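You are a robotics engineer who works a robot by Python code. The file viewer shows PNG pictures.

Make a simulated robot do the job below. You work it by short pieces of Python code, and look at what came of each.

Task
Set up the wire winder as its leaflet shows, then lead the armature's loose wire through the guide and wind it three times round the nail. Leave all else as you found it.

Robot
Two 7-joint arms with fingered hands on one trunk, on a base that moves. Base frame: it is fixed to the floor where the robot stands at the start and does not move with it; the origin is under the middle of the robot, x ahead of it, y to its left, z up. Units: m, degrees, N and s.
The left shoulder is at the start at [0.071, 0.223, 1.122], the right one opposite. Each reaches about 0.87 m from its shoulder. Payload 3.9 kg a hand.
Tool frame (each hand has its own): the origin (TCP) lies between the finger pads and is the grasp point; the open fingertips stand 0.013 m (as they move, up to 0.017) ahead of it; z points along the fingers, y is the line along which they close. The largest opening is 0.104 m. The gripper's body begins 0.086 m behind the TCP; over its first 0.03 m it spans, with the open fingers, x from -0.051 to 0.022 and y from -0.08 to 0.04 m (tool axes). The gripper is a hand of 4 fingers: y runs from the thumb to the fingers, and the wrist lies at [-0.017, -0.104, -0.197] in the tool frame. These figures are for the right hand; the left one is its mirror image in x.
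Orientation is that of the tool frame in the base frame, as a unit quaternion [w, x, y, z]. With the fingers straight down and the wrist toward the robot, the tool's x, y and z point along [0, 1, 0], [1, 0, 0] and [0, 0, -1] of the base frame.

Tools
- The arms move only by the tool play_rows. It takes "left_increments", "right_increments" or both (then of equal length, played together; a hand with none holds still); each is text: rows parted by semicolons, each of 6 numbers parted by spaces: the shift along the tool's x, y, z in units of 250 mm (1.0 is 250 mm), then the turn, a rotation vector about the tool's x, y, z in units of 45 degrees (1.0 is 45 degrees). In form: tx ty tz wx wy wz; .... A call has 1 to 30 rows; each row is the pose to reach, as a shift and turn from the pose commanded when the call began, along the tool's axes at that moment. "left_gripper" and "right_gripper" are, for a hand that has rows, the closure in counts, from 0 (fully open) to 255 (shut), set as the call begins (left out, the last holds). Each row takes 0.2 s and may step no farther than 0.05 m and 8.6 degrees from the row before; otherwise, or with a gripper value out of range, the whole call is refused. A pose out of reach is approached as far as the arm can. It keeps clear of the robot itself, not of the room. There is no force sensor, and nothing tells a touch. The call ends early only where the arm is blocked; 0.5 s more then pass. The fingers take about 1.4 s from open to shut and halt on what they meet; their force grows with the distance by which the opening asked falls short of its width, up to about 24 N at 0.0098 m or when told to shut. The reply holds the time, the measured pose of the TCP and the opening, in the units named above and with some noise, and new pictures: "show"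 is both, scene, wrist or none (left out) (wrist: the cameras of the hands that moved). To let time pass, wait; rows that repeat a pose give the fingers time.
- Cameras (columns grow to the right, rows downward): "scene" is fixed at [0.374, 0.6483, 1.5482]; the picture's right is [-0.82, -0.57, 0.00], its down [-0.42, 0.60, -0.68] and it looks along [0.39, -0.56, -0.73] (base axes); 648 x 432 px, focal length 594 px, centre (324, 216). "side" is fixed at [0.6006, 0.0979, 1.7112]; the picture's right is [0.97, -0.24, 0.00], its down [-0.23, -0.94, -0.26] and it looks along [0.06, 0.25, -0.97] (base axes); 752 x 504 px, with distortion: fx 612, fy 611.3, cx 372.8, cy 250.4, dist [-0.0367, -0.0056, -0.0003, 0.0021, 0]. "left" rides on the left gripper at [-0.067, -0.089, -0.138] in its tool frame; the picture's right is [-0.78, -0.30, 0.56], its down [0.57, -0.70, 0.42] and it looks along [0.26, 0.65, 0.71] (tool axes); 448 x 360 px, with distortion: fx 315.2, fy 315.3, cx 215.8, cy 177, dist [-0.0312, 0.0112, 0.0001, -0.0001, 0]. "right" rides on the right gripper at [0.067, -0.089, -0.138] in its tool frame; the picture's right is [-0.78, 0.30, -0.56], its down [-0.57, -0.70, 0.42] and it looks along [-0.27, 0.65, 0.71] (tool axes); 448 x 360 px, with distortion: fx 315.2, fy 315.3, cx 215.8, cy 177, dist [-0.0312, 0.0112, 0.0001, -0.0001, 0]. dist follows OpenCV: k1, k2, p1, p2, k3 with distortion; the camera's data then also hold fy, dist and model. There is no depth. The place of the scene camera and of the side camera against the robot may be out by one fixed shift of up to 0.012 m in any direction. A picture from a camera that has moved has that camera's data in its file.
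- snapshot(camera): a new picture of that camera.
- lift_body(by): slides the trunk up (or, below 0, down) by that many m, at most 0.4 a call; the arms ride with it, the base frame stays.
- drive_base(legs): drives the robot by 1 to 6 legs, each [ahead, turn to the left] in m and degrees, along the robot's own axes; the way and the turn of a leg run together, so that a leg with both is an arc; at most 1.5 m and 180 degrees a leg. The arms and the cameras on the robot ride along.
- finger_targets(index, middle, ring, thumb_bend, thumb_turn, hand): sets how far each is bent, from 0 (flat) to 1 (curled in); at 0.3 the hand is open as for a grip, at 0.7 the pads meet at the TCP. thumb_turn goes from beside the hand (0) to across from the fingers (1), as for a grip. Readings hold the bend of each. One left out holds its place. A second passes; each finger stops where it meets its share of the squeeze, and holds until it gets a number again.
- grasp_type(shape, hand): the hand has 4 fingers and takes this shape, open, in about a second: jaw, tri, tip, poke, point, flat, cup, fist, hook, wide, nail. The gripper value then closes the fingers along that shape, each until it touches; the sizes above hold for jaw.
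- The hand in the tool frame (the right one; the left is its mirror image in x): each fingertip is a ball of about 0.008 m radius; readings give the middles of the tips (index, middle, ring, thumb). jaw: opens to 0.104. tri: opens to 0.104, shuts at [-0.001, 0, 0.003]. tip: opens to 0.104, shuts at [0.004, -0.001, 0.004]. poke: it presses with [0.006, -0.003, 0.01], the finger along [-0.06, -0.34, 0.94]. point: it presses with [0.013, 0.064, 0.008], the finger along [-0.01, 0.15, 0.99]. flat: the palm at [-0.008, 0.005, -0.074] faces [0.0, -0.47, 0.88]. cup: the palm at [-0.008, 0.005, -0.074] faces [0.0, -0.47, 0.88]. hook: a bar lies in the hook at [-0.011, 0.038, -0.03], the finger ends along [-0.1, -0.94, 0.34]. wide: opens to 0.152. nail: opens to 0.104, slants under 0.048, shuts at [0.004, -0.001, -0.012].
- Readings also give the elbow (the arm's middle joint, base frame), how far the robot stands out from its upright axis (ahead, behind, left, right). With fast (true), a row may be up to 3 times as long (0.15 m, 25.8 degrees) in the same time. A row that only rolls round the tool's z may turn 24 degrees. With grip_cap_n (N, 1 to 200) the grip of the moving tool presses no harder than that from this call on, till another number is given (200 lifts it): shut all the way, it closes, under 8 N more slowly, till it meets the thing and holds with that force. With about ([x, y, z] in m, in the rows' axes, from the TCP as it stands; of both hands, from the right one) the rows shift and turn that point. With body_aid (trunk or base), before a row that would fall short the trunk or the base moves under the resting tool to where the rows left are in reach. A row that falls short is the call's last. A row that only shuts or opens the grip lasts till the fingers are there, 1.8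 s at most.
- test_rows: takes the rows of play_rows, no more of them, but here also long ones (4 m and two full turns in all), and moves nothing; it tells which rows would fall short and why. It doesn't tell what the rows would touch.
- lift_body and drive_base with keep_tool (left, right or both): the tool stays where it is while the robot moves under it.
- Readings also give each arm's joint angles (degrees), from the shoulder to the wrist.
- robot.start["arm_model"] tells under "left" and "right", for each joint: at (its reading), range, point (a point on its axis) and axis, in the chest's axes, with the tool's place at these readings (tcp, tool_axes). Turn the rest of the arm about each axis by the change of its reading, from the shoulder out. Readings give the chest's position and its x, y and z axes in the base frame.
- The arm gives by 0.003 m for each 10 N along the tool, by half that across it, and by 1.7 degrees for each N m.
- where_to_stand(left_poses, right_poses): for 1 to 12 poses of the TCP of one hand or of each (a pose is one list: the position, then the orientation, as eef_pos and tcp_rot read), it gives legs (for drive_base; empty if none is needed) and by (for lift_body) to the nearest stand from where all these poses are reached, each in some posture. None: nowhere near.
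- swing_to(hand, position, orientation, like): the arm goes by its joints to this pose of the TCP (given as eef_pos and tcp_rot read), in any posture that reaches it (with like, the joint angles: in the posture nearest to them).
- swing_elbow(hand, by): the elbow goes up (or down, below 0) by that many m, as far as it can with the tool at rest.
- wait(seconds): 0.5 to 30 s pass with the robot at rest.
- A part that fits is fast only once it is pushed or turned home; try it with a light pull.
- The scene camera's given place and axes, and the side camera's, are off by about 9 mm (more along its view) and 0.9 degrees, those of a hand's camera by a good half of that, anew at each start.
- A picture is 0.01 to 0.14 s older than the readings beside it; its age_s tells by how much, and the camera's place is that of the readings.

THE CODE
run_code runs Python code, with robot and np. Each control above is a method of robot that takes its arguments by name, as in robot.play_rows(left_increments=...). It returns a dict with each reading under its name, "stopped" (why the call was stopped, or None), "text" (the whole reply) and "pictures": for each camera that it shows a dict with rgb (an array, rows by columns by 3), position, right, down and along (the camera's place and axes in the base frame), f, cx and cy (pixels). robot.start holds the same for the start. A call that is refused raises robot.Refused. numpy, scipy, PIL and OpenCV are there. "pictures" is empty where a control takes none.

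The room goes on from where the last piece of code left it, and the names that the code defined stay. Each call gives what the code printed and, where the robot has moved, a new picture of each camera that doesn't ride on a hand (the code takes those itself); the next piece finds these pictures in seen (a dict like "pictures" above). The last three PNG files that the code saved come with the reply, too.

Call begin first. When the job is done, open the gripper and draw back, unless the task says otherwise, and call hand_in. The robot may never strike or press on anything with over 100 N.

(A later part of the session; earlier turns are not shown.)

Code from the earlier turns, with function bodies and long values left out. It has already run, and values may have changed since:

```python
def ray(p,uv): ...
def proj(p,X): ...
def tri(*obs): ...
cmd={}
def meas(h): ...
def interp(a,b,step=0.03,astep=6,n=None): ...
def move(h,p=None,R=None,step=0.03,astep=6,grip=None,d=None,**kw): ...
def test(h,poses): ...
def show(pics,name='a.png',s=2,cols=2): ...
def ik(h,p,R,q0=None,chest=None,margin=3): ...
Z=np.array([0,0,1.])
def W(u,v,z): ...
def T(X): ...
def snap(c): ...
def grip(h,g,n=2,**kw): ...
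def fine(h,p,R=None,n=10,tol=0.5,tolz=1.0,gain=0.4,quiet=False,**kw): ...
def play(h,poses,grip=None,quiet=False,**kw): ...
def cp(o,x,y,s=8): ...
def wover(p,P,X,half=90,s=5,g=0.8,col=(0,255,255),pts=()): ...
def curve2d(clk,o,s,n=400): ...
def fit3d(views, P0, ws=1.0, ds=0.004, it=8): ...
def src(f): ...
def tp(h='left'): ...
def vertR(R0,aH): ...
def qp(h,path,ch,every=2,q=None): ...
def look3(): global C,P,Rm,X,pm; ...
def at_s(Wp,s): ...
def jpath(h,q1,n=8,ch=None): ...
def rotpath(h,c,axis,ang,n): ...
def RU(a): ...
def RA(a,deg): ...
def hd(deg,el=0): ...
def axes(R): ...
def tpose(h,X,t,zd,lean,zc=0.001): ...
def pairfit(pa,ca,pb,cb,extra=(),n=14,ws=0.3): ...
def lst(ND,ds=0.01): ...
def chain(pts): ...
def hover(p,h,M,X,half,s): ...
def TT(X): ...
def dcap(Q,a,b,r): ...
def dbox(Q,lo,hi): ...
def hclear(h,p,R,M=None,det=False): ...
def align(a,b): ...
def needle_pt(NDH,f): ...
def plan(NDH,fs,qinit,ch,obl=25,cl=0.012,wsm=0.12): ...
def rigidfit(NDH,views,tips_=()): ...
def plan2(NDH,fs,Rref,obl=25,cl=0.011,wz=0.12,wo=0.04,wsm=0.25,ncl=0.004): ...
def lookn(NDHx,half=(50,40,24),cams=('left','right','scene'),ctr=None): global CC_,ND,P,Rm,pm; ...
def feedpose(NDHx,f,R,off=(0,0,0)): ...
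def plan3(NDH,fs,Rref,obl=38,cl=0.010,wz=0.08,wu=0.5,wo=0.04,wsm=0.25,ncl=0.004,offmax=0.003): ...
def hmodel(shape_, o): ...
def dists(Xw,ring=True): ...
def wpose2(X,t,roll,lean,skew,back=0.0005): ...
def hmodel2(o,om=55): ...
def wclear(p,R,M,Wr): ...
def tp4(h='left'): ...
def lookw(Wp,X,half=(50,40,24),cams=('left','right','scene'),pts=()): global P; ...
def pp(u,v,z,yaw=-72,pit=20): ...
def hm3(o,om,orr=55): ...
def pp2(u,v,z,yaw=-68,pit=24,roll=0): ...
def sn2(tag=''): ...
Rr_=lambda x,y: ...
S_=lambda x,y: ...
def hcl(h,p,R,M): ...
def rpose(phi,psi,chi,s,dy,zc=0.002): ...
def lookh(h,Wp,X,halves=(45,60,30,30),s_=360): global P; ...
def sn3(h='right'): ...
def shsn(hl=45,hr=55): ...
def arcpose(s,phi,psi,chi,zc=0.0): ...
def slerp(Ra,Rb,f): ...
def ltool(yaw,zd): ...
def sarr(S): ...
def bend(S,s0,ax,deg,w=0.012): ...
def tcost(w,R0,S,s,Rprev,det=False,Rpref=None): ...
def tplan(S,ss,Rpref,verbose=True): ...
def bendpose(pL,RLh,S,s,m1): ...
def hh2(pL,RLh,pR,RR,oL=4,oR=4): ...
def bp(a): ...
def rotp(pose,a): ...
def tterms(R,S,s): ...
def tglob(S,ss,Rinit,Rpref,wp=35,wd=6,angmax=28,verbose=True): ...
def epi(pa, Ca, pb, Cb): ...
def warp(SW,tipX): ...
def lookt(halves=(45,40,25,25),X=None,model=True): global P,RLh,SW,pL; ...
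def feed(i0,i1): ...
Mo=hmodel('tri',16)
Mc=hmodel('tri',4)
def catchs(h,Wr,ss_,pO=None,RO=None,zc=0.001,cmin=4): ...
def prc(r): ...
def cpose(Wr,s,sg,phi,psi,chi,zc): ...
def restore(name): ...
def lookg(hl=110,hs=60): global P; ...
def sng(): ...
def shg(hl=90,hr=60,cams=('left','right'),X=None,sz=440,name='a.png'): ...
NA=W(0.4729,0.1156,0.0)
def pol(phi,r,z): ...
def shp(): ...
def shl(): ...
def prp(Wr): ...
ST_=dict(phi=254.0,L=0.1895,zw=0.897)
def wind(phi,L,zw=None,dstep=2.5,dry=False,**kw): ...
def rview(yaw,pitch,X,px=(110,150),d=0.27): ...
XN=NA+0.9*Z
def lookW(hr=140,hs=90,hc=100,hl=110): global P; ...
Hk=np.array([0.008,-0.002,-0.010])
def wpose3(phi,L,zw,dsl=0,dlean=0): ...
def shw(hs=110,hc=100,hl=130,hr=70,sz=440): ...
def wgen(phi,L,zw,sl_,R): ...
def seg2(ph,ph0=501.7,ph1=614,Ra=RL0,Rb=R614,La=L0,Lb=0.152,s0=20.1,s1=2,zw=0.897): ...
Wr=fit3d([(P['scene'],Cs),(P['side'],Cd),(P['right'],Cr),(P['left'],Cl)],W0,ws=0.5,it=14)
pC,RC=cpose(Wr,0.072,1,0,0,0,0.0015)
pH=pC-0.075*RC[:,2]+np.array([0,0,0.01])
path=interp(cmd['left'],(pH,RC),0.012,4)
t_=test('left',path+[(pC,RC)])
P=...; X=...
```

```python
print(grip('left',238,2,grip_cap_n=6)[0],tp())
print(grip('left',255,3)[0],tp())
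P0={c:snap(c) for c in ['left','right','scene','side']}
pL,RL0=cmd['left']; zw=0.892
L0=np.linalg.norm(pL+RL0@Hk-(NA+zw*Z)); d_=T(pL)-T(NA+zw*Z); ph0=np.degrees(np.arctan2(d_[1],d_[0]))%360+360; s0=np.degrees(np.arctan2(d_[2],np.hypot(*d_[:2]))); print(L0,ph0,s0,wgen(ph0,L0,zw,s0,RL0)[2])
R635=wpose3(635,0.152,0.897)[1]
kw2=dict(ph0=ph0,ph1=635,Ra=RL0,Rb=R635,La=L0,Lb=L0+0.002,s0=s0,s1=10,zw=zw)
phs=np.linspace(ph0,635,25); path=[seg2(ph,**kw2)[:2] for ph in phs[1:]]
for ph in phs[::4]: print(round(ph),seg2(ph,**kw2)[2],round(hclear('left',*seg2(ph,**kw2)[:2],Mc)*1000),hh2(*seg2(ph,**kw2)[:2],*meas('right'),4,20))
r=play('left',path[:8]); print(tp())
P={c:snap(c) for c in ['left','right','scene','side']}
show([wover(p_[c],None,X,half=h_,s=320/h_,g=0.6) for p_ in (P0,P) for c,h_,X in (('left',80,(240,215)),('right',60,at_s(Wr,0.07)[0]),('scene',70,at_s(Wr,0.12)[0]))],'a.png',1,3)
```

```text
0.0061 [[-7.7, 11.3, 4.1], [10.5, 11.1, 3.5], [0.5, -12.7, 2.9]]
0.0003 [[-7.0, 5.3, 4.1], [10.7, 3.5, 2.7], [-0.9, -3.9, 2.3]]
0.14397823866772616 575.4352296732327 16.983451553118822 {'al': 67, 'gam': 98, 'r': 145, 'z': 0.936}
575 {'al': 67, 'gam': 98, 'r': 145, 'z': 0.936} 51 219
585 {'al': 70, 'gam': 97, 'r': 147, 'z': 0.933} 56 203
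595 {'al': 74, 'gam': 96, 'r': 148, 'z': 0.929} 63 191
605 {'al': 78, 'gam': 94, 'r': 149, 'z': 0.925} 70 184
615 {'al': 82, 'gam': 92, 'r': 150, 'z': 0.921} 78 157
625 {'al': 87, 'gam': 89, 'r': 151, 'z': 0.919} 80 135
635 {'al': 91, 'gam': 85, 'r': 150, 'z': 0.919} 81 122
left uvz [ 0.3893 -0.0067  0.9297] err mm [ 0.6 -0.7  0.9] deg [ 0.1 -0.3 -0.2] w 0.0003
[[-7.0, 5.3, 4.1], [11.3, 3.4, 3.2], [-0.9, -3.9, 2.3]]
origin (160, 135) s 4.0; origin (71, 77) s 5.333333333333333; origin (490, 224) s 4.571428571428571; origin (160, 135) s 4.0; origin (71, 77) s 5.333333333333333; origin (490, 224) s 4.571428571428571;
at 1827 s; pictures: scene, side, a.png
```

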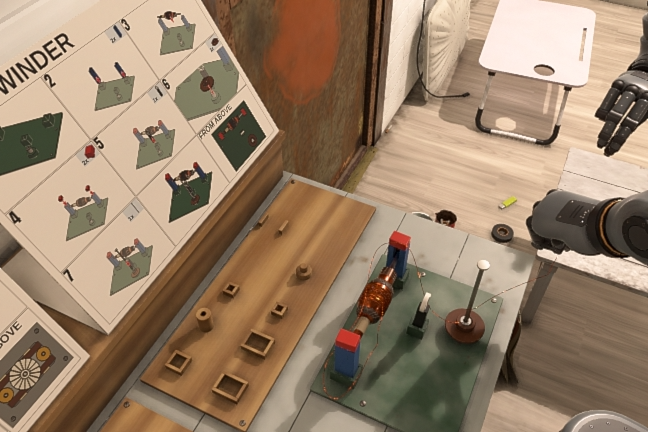

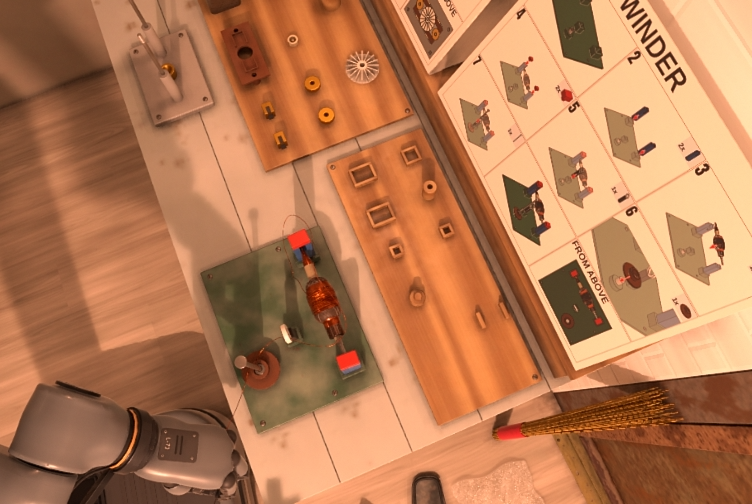

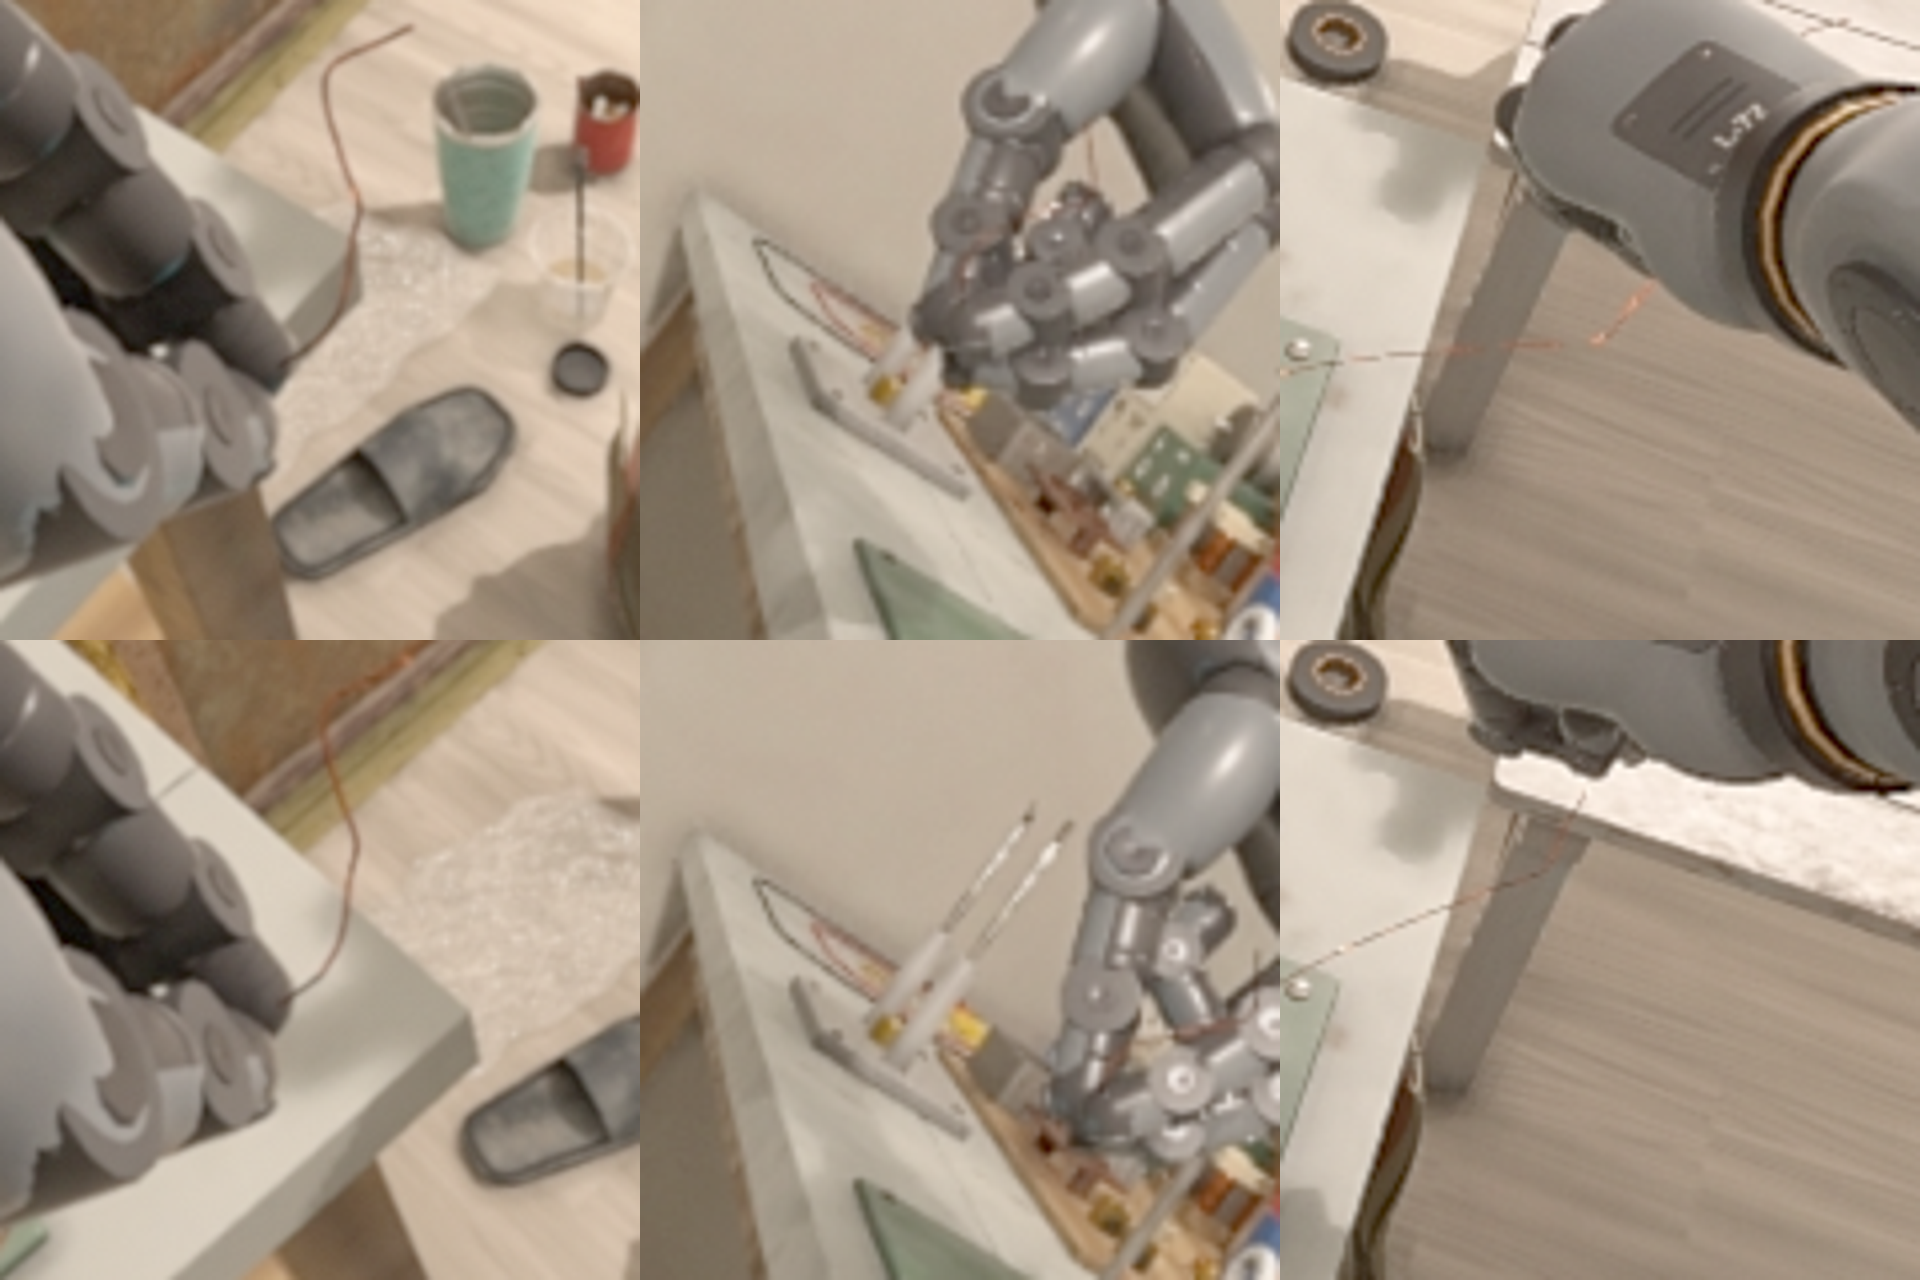

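```python
SN=[]
def sng2():
    SN.append({c:snap(c) for c in ['left','right','scene','side']})
def shw2(Xs=None,hl=110,hr=70,hc=100,hs=110,sz=480):
    ims=[]
    for s in SN:
        ims+= [wover(s['right'],None,XN,half=hr,s=sz/2/hr,g=0.6),wover(s['left'],None,(240,225),half=hl,s=sz/2/hl,g=0.6),wover(s['scene'],None,W(0.5,0.09,0.93) if Xs is None else Xs,half=hc,s=sz/2/hc,g=0.6),wover(s['side'],None,W(0.5,0.09,0.93) if Xs is None else Xs,half=hs,s=sz/2/hs,g=0.6)]
    show(ims,'a.png',1,4); print()
r=play('left',path[8:16]); print(tp()); sng2()
r=play('left',path[16:]); print(tp()); sng2()
ST_.update(phi=635,L=L0+0.002,zw=zw)
print(wpose3(635,L0+0.002,zw,dsl=8)[2])
shw2()
```

```text
left uvz [ 0.4336 -0.0297  0.9199] err mm [-0.9 -0.2 -1.1] deg [ 0.2 -0.4  0.1] w 0.0003
[[-7.0, 5.3, 4.1], [11.3, 3.4, 3.2], [-0.9, -3.9, 2.3]]
left uvz [ 0.487  -0.0348  0.9188] err mm [ 1.  -0.5  0.3] deg [-0.1 -0.2 -0.2] w 0.0003
[[-7.0, 5.3, 4.1], [11.3, 3.4, 3.2], [-0.9, -3.9, 2.3]]
{'al': 91, 'gam': 85, 'r': 150, 'z': 0.919}
origin (98, 113) s 3.4285714285714284; origin (130, 115) s 2.1818181818181817; origin (361, 164) s 2.4; origin (165, 266) s 2.1818181818181817; origin (98, 113) s 3.4285714285714284; origin (130, 115) s 2.1818181818181817; origin (361, 164) s 2.4; origin (165, 266) s 2.1818181818181817;
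at 1831 s; pictures: scene, side, a.png
```

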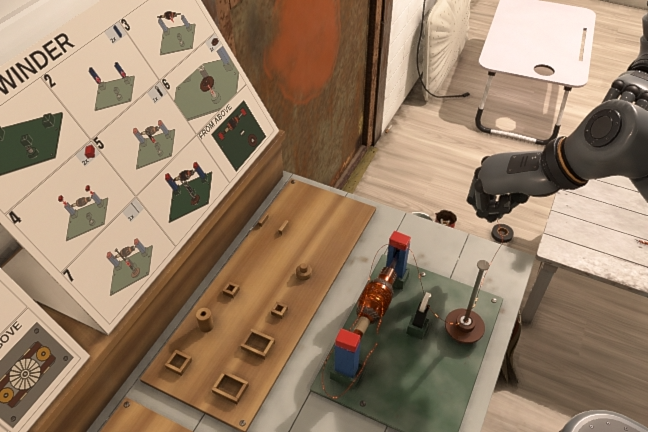

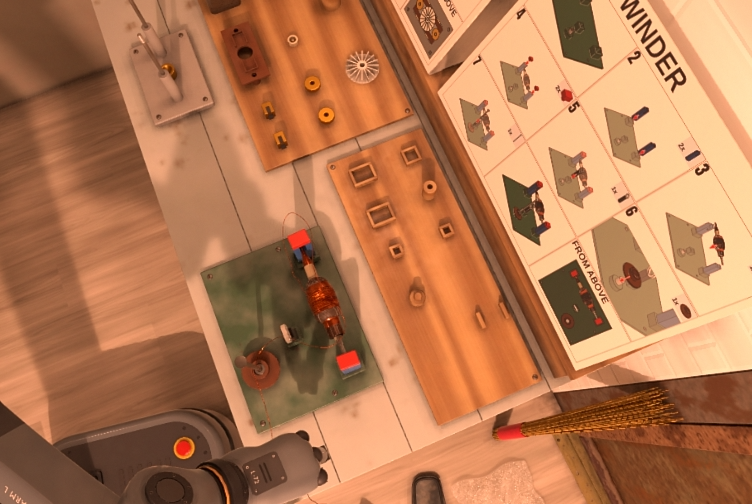

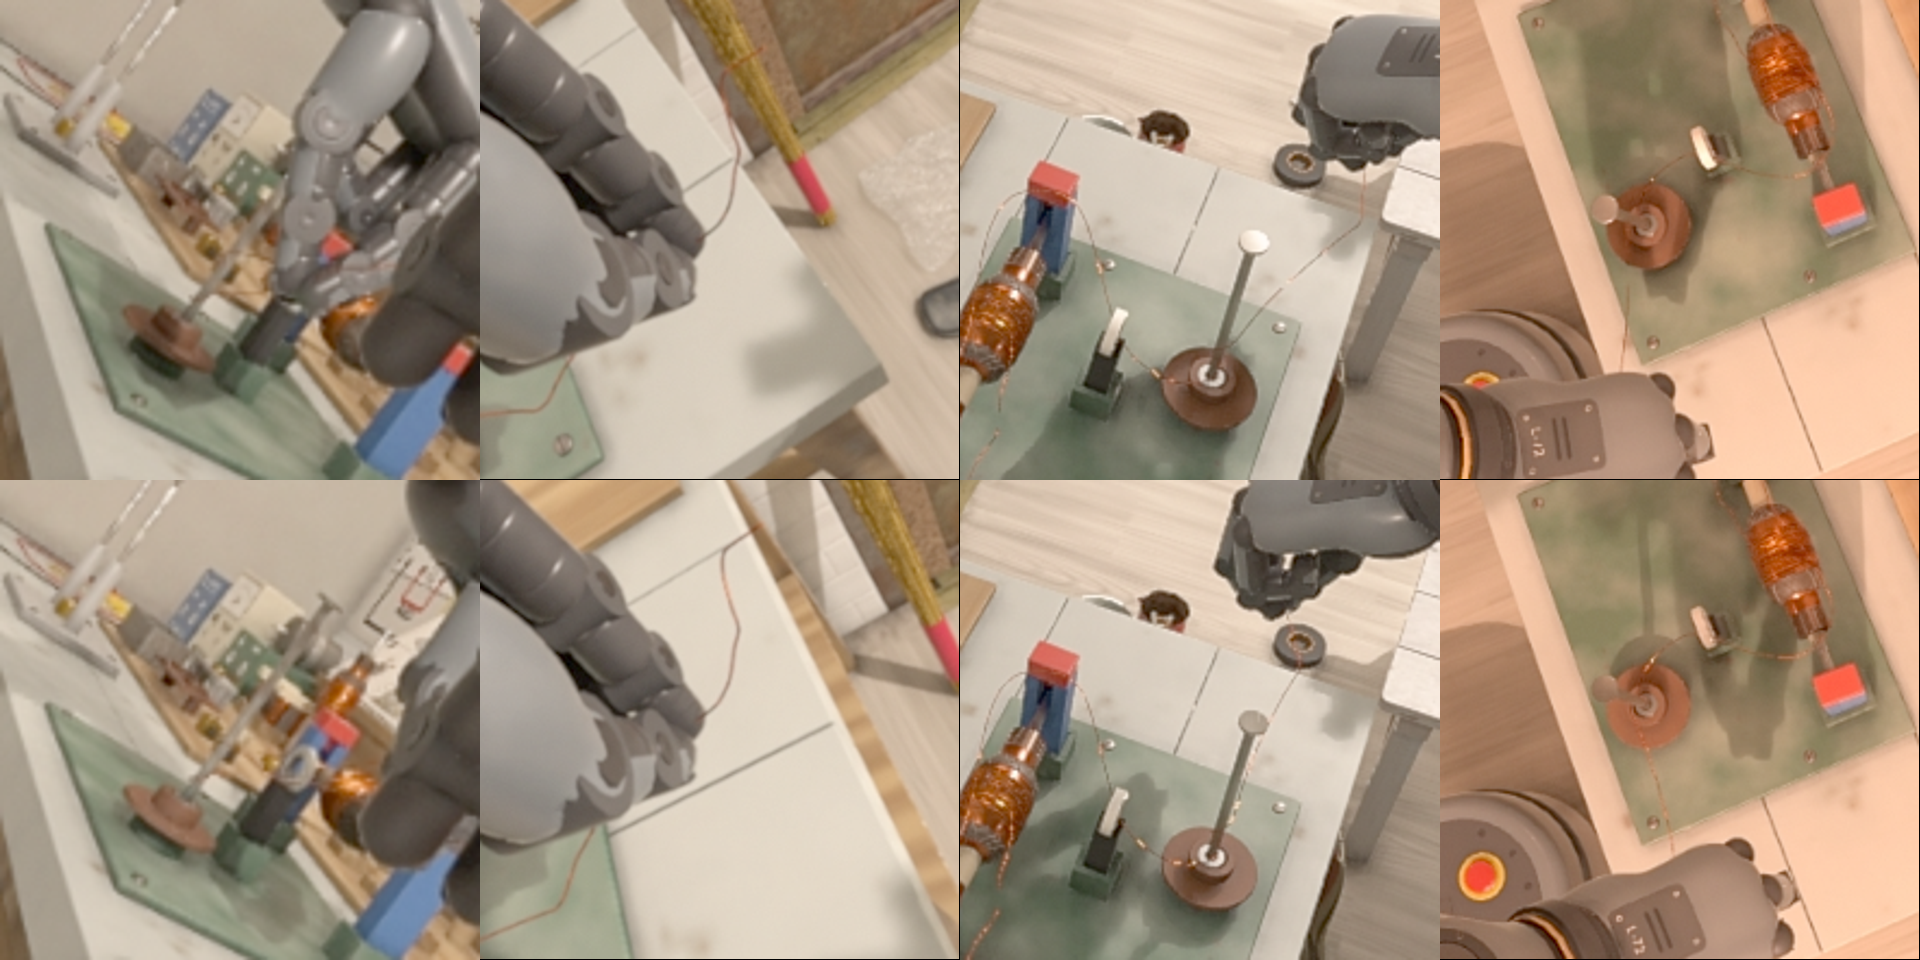

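```python
SN=[]
for ph,L in ((660,0.151),(682,0.152),(702,0.151)):
    if not wind(ph,L,0.893,dsl=8): break
    sng2()
shw2()
```

```text
660 {'al': 98, 'gam': 73, 'r': 146, 'z': 0.946} clr 63 hh 123 [[-7.0, 5.3, 4.1], [11.3, 3.4, 3.2], [-0.9, -3.9, 2.3]] [ 16.  13. -47.  91. -17. -83.  83.]
682 {'al': 108, 'gam': 61, 'r': 133, 'z': 0.969} clr 41 hh 169 [[-7.0, 5.3, 4.1], [11.3, 3.4, 3.2], [-0.2, -3.5, 2.4]] [ 20.  12. -40.  88. -16. -91.  86.]
702 {'al': 118, 'gam': 48, 'r': 119, 'z': 0.984} clr 40 hh 232 [[-7.0, 5.3, 4.1], [11.3, 3.4, 3.2], [-0.2, -3.5, 2.4]] [  22.   12.  -35.   87.  -13. -100.   86.]
origin (98, 114) s 3.4285714285714284; origin (130, 115) s 2.1818181818181817; origin (361, 164) s 2.4; origin (165, 266) s 2.1818181818181817; origin (98, 113) s 3.4285714285714284; origin (130, 115) s 2.1818181818181817; origin (361, 164) s 2.4; origin (165, 266) s 2.1818181818181817; origin (98, 113) s 3.4285714285714284; origin (130, 115) s 2.1818181818181817; origin (361, 164) s 2.4; origin (165, 266) s 2.1818181818181817;
at 1838 s; pictures: scene, side, a.png
```

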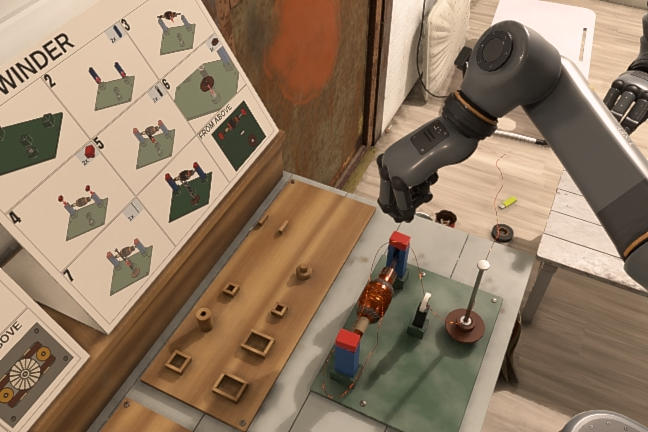

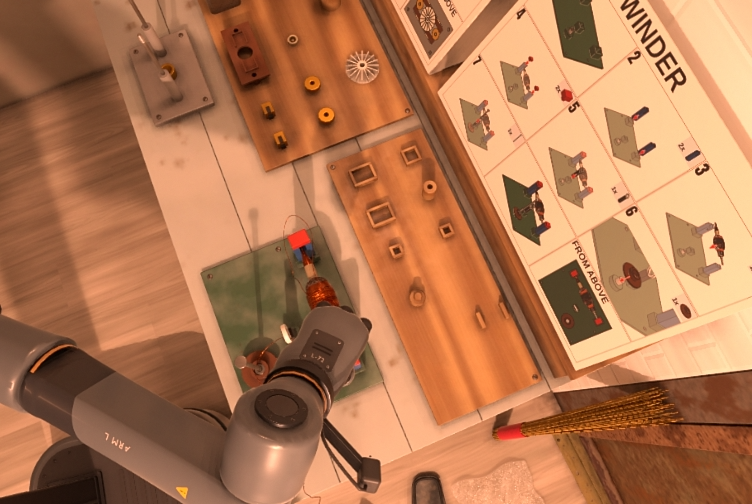

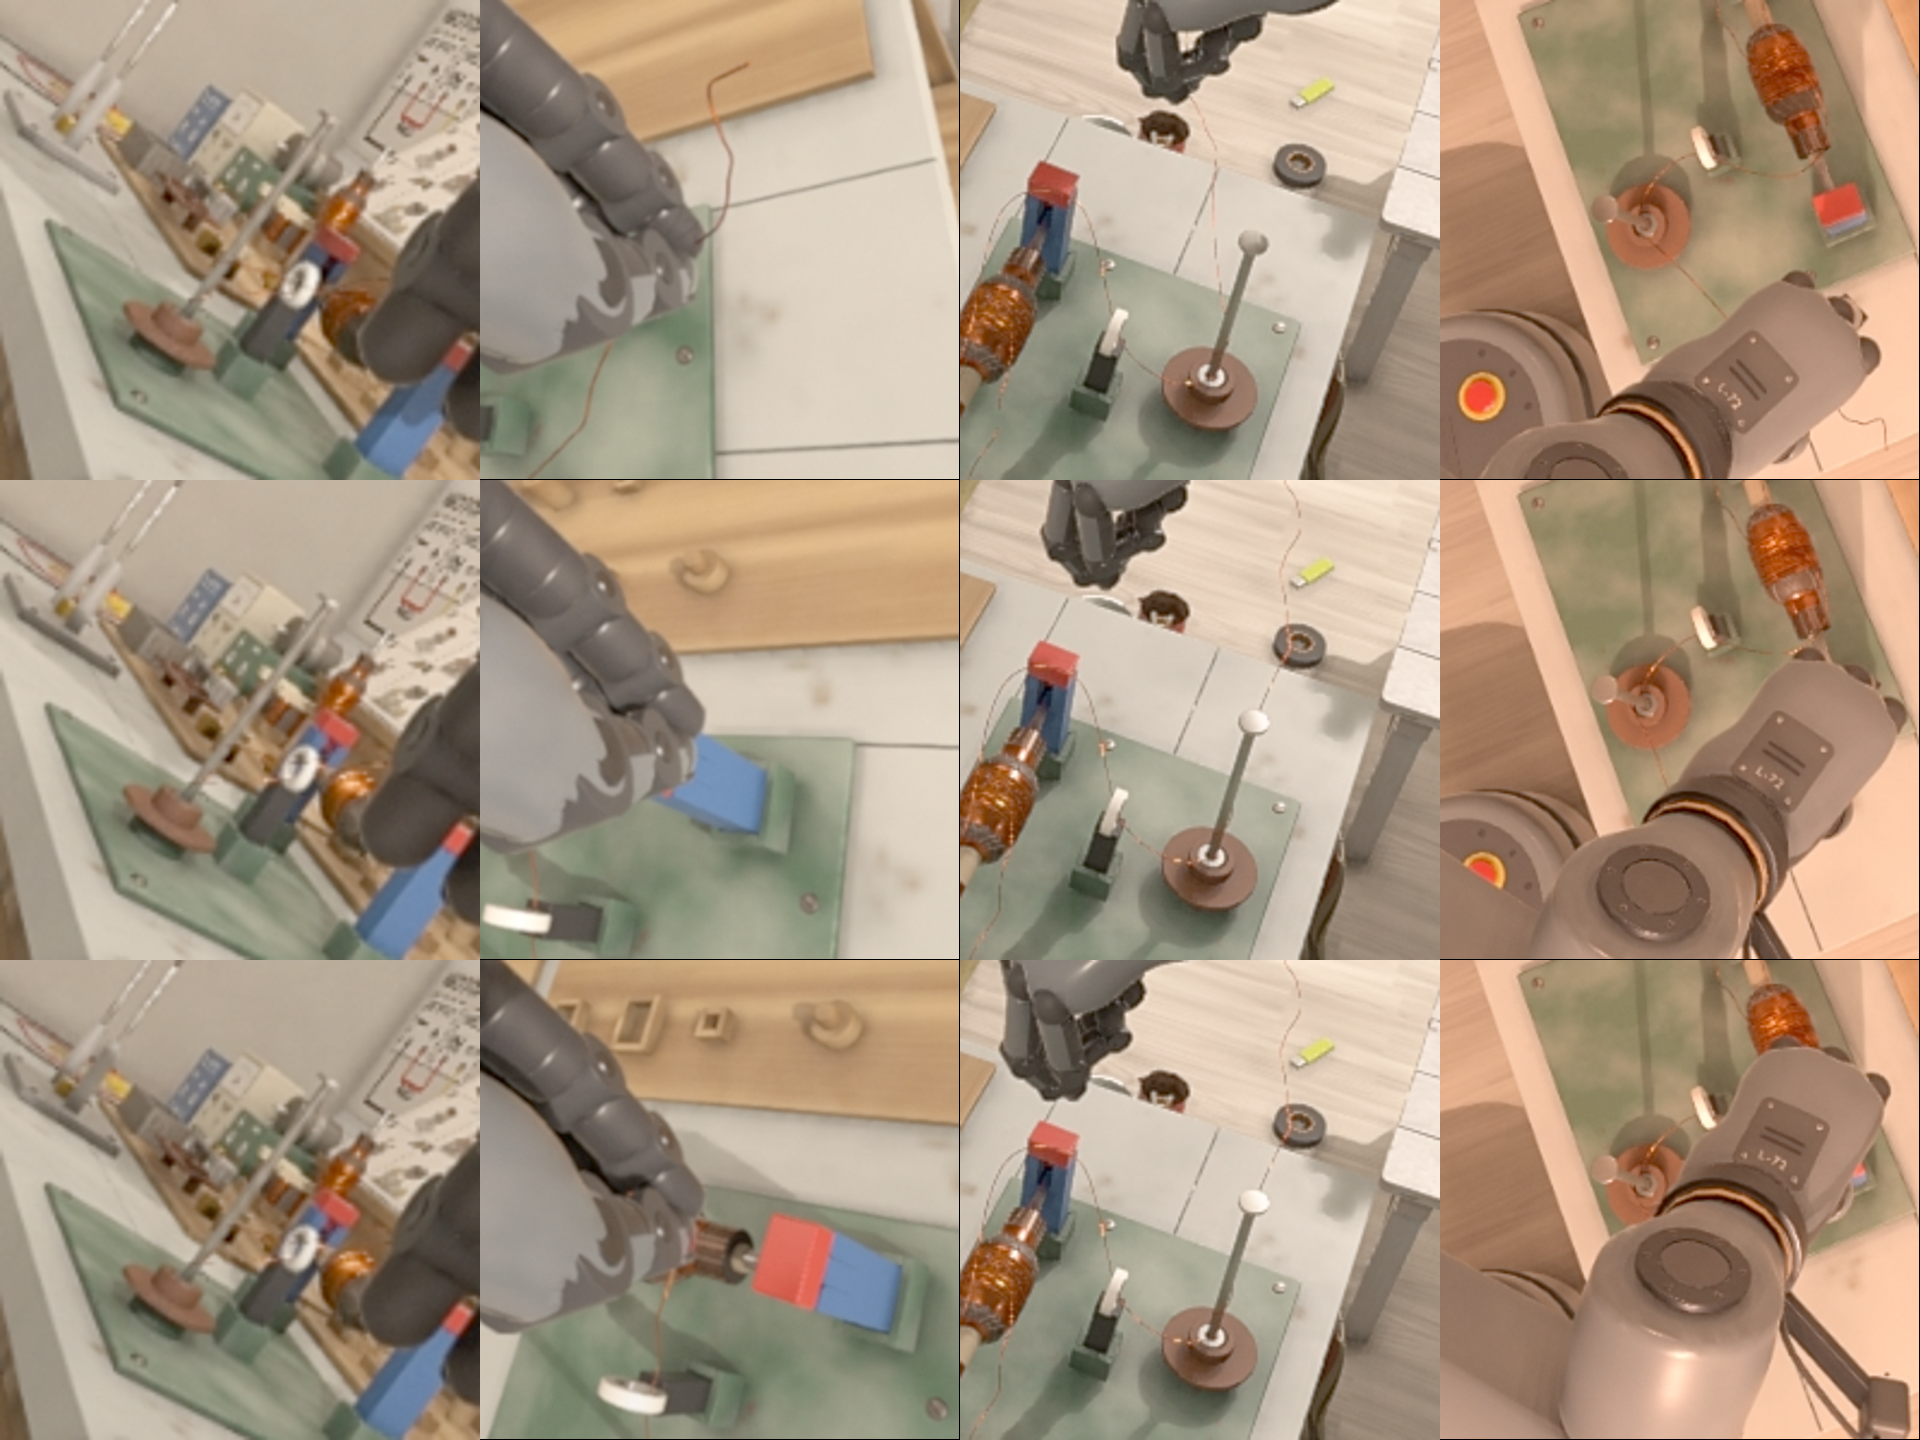

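```python
Rv=ltool(0,-Z); pv=W(0.55,0.13,1.08)
path=interp(cmd['left'],(cmd['left'][0]+0.07*Z,cmd['left'][1]),0.025,5); path+=interp(path[-1],(pv,Rv),0.025,5)
t_=test('left',path); print(min(hclear('left',p,R,Mo) for p,R in path))
if 'every' in t_['text'].split('\n')[0]: r=play('left',path,grip=190)
# right hand: turn to look at the lead
Xl=W(0.48,-0.02,0.95); pR,RR=rview(68,45,Xl,(120,110),0.34); print(T(pR),T(meas('right')[0]))
path=interp(cmd['right'],(pR,RR),0.02,5); t_=test('right',path); print(min(hclear('right',p,R,Mo) for p,R in path))
P={c:snap(c) for c in ['left','right','scene','side']}
show([wover(P[c],None,X,half=hh_,s=440/hh_,g=0.6) for c,hh_,X in (('right',130,(190,150)),('left',180,(240,180)),('scene',100,Xl),('side',100,W(0.48,0.03,0.94)))],'a.png',1,2)
```

```text
every row is in reach
left fingertips at the last pose, as now bent (base frame): [[0.531, 0.202, 1.076], [0.527, 0.22, 1.077], [0.516, 0.237, 1.144], [0.523, 0.208, 1.078]]
0.0730259750007928
left uvz [0.5494 0.1301 1.08  ] err mm [-0.6  0.1  0. ] deg [ 0.1 -0.2  0.1] w 0.0264
[ 0.5017 -0.2205  0.9342] [ 0.3609 -0.2371  0.9304]
every row is in reach
right fingertips at the last pose, as now bent (base frame): [[0.525, -0.126, 0.943], [0.543, -0.13, 0.943], [0.548, -0.192, 0.967], [0.526, -0.154, 0.918]]
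0.17856161003338747
origin (60, 20) s 3.3846153846153846; origin (60, 0) s 2.4444444444444446; origin (402, 103) s 4.4; origin (176, 328) s 4.4;
at 1841 s; pictures: scene, side, a.png
```

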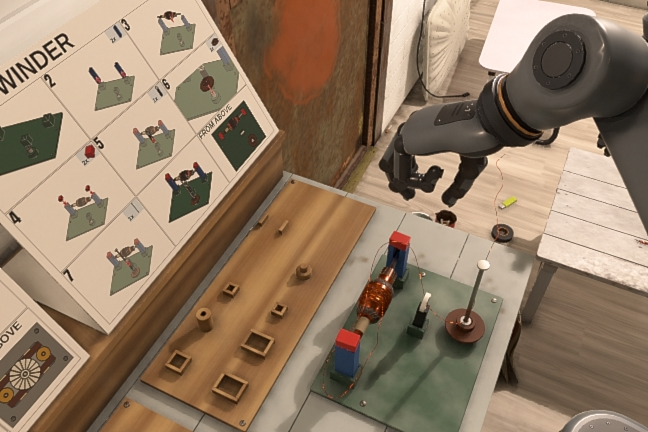

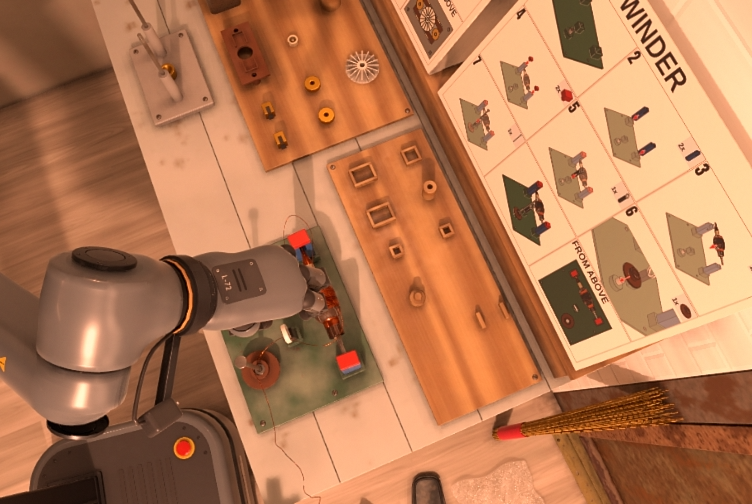

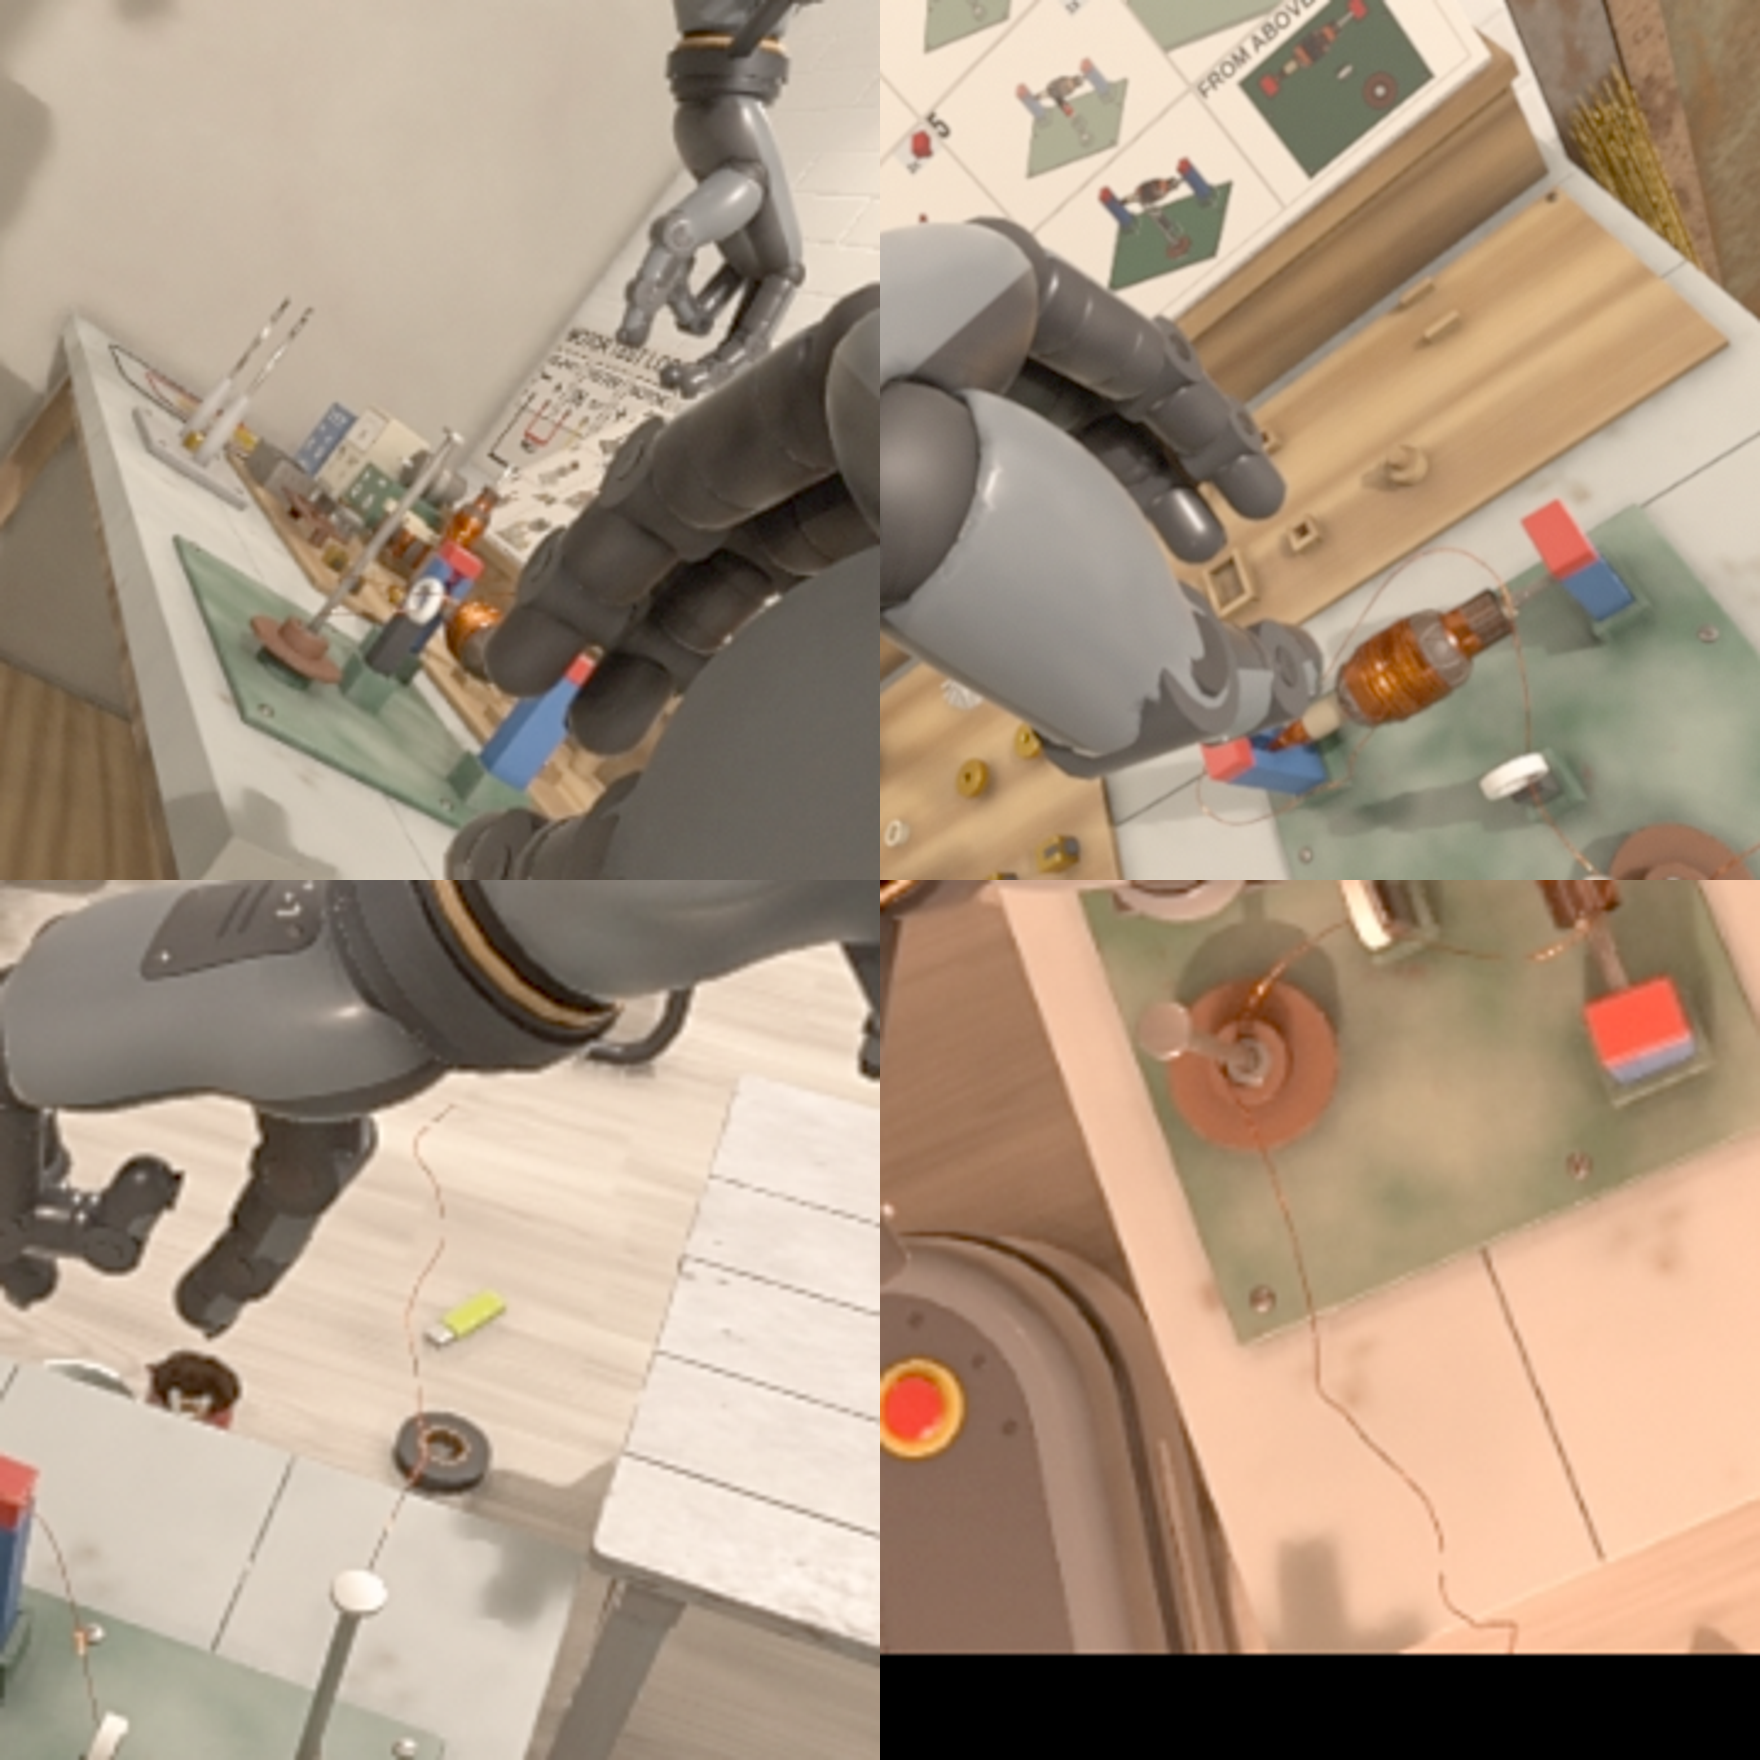

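```python
Cs=curve2d([(x,y-880) for x,y in [(456,1105),(435,1120),(417,1138),(418,1155),(437,1185),(444,1220),(442,1248),(425,1280),(410,1312),(412,1345),(419,1390),(423,1435),(424,1465),(408,1495),(385,1540),(370,1570)]],(402,103),4.4)
Cd=curve2d([(x-880,y-880) for x,y in [(1508,1653),(1515,1628),(1490,1624),(1460,1617),(1442,1597),(1441,1555),(1436,1518),(1415,1485),(1380,1455),(1345,1415),(1319,1388),(1314,1340),(1302,1275),(1285,1210),(1262,1150),(1240,1105)]],(176,328),4.4)
F_=[]
for a,b in (((416,1143),(1515,1627)),((444,1243),(1443,1600)),((410,1315),(1436,1517)),((425,1460),(1318,1386))):
    t_=tri((P['scene'],cp((402,103),a[0],a[1]-880,4.4)),(P['side'],cp((176,328),b[0]-880,b[1]-880,4.4))); print(T(t_[0]),t_[1]); F_.append(t_[0])
prp(F_)
o=ray(P['scene'],Cs[0])[0]; idx=[np.argmin(np.linalg.norm(Cs-proj(P['scene'],x),axis=1)) for x in F_]
dep=np.interp(np.arange(400),idx,[np.linalg.norm(x-o) for x in F_])
W0=np.array([o+ray(P['scene'],u)[1]*d for u,d in zip(Cs,dep)])[:idx[-1]]
W0=np.vstack([W0,np.linspace(F_[-1],NA+0.893*Z+0.006*hd(185),20)[1:]])
Wr=fit3d([(P['scene'],Cs),(P['side'],Cd)],W0,ws=0.5,it=10)
print(len(Wr)*4); prp(Wr[::3])
for s in (0.078,0.09,0.1):
  for ph in (-15,0,15):
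    for chi in (0,10):
        p,R=cpose(Wr,s,1,ph,0,chi,-0.003); q,e=ik('left',p,R)
        print(s,ph,chi,T(p),'y',T(R[:,1]).round(2),'z',T(R[:,2]).round(2),np.round(q),round(e,1),'wc',round(wclear(p,R,Mo,Wr)*1000,1),'clr',round(hclear('left',p,R,Mo)*1000))
```

```text
[ 0.5058 -0.0597  0.983 ] [0.1, 0.1]
[ 0.4877 -0.0485  0.9565] [0.2, 0.2]
[ 0.4906 -0.0293  0.9401] [0.2, 0.3]
[0.4707 0.015  0.9254] [0.1, 0.2]
-79 178 0.983 | -85 165 0.956 | -83 146 0.94 | -91 101 0.925 | 
rms px 0.18
236
-82 184 0.995 | -80 181 0.986 | -80 177 0.978 | -83 172 0.97 | -85 166 0.96 | -84 158 0.951 | -83 149 0.945 | -83 139 0.942 | -85 127 0.94 | -87 115 0.936 | -90 105 0.93 | -91 97 0.922 | -90 88 0.915 | -89 76 0.909 | -88 63 0.906 | -87 51 0.904 | -86 39 0.903 | -87 27 0.901 | -92 15 0.898 | -137 5 0.894 | 
0.078 -15 0 [ 0.4913 -0.026   0.9401] y [0.94 0.25 0.25] z [ 0.3  -0.2  -0.93] [ -1.  18. -51.  99. -41. -62.  95.] 0.0 wc 7.7 clr 73
0.078 -15 10 [ 0.4912 -0.0255  0.94  ] y [0.94 0.25 0.25] z [ 0.27 -0.03 -0.96] [  8.  19. -59.  97. -36. -77.  94.] 0.0 wc 7.7 clr 83
0.078 0 0 [ 0.4906 -0.0262  0.94  ] y [ 0.98  0.19 -0.  ] z [ 0.05 -0.26 -0.96] [  2.  19. -47. 104. -17. -67.  80.] 0.0 wc 7.7 clr 75
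0.078 0 10 [ 0.4905 -0.0257  0.9399] y [ 0.98  0.19 -0.  ] z [ 0.02 -0.09 -1.  ] [  6.  15. -49. 101. -20. -77.  76.] 0.0 wc 7.6 clr 84
0.078 15 0 [ 0.4898 -0.0263  0.9401] y [ 0.96  0.12 -0.25] z [-0.21 -0.3  -0.93] [  6.  15. -39. 104.   2. -75.  66.] 0.0 wc 7.7 clr 72
0.078 15 10 [ 0.4897 -0.0258  0.94  ] y [ 0.96  0.12 -0.25] z [-0.23 -0.13 -0.96] [ 11.  15. -43. 100.   0. -83.  66.] 0.0 wc 7.5 clr 77
0.09 -15 0 [ 0.4869 -0.0147  0.9381] y [0.85 0.46 0.25] z [ 0.32 -0.07 -0.95] [  3.  15. -56.  95. -42. -79. 104.] 0.0 wc 7.7 clr 63
0.09 -15 10 [ 0.4867 -0.0143  0.938 ] y [0.85 0.46 0.25] z [ 0.24  0.08 -0.97] [  9.  11. -57.  90. -38. -89.  98.] 0.0 wc 7.7 clr 70
0.09 0 0 [ 0.4862 -0.0151  0.938 ] y [0.91 0.42 0.  ] z [ 0.09 -0.19 -0.98] [  1.  12. -47. 100. -27. -77.  89.] 0.0 wc 7.7 clr 60
0.09 0 10 [ 0.486  -0.0146  0.9379] y [0.91 0.42 0.  ] z [ 0.01 -0.03 -1.  ] [  8.  10. -49.  96. -24. -88.  86.] 0.0 wc 7.7 clr 68
0.09 15 0 [ 0.4855 -0.0154  0.9381] y [ 0.9   0.36 -0.25] z [-0.15 -0.29 -0.95] [  5.  12. -40. 103.  -6. -82.  79.] 0.0 wc 7.7 clr 58
0.09 15 10 [ 0.4853 -0.0149  0.938 ] y [ 0.9   0.36 -0.25] z [-0.22 -0.13 -0.97] [ 11.  12. -44.  98.  -5. -91.  78.] 0.0 wc 7.7 clr 67
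0.1 -15 0 [ 0.4826 -0.0063  0.9358] y [0.82 0.51 0.25] z [ 0.36 -0.14 -0.92] [ -0.  17. -55.  96. -45. -75. 110.] 0.0 wc 7.7 clr 49
0.1 -15 10 [ 0.4823 -0.0059  0.9357] y [0.82 0.51 0.25] z [ 0.28  0.01 -0.96] [  5.  13. -56.  93. -41. -86. 104.] 0.0 wc 7.8 clr 57
0.1 0 0 [ 0.4819 -0.0067  0.9357] y [0.89 0.46 0.  ] z [ 0.14 -0.27 -0.95] [ -4.  13. -45. 103. -29. -71.  92.] 0.0 wc 7.7 clr 42
0.1 0 10 [ 0.4817 -0.0063  0.9356] y [0.89 0.46 0.  ] z [ 0.06 -0.12 -0.99] [  3.  12. -48. 100. -27. -83.  89.] 0.0 wc 7.6 clr 53
0.1 15 0 [ 0.4812 -0.007   0.9358] y [ 0.89  0.37 -0.25] z [-0.1  -0.38 -0.92] [ -1.  13. -38. 106.  -8. -75.  80.] 0.0 wc 7.7 clr 39
0.1 15 10 [ 0.481  -0.0066  0.9357] y [ 0.89  0.37 -0.25] z [-0.17 -0.23 -0.96] [  5.  13. -41. 102.  -7. -85.  79.] 0.0 wc 7.3 clr 52
at 1841 s; pictures: none, as the robot has not moved
```

```python
pC,RC=cpose(Wr,0.085,1,0,0,4,-0.002)
print(T(pC),T(RC[:,1]).round(2),T(RC[:,2]).round(2))
pH=pC-0.11*RC[:,2]+np.array([0,0,0.01])
path=interp(cmd['left'],(pH,RC),0.02,4)
print(len(path),'clr',min(hclear('left',p,R,Mo) for p,R in path),'wc',min(wclear(p,R,Mo,Wr) for p,R in path),'hh',hh2(pC,RC,*meas('right'),16,20))
print([round(wclear(pC-k*0.01*RC[:,2],RC,Mo,Wr)*1000,1) for k in range(11)])
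t_=test('left',path+[(pC,RC)])
if 'every' in t_['text'].split('\n')[0]:
    r=play('left',path,grip=205)
    r=move('left',pC-0.06*RC[:,2],RC,step=0.02)
    P0={c:snap(c) for c in ['left','right','scene','side']}
    r=move('left',pC-0.025*RC[:,2],RC,step=0.015)
    P={c:snap(c) for c in ['left','right','scene','side']}
    X=at_s(Wr,0.07)[0]
    show([wover(p_[c],Wr[::2],X,half=h_,s=320/h_,g=0.6) for p_ in (P0,P) for c,h_ in (('left',90),('right',70),('scene',55))],'a.png',1,3)
```

```text
[ 0.4882 -0.0192  0.9397] [0.93 0.36 0.  ] [ 0.05 -0.12 -0.99]
8 clr 0.09139281250581391 wc 0.07694529549570603 hh 137
[np.float64(7.3), np.float64(7.3), np.float64(12.7), np.float64(20.7), np.float64(28.0), np.float64(34.9), np.float64(40.4), np.float64(45.4), np.float64(50.8), np.float64(56.6), np.float64(62.9)]
every row is in reach
left fingertips at the last pose, as now bent (base frame): [[0.509, 0.054, 0.937], [0.5, 0.072, 0.934], [0.462, 0.081, 0.989], [0.467, 0.041, 0.936]]
left uvz [ 0.482  -0.0065  1.0577] err mm [-1.1 -0.5 -1.1] deg [-0.  -0.1 -0.1] w 0.0193
left uvz [ 0.486  -0.0111  0.9994] err mm [0.5 0.9 0.2] deg [-0.  -0.1 -0.1] w 0.0193
left uvz [ 0.488  -0.0164  0.9649] err mm [ 1.  -0.2  0.4] deg [-0.  -0.1 -0.1] w 0.0193
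origin (185, 162) s 3.5555555555555554; origin (159, 129) s 4.571428571428571; origin (441, 142) s 5.818181818181818; origin (160, 145) s 3.5555555555555554; origin (159, 129) s 4.571428571428571; origin (441, 142) s 5.818181818181818;
at 1845 s; pictures: scene, side, a.png
```

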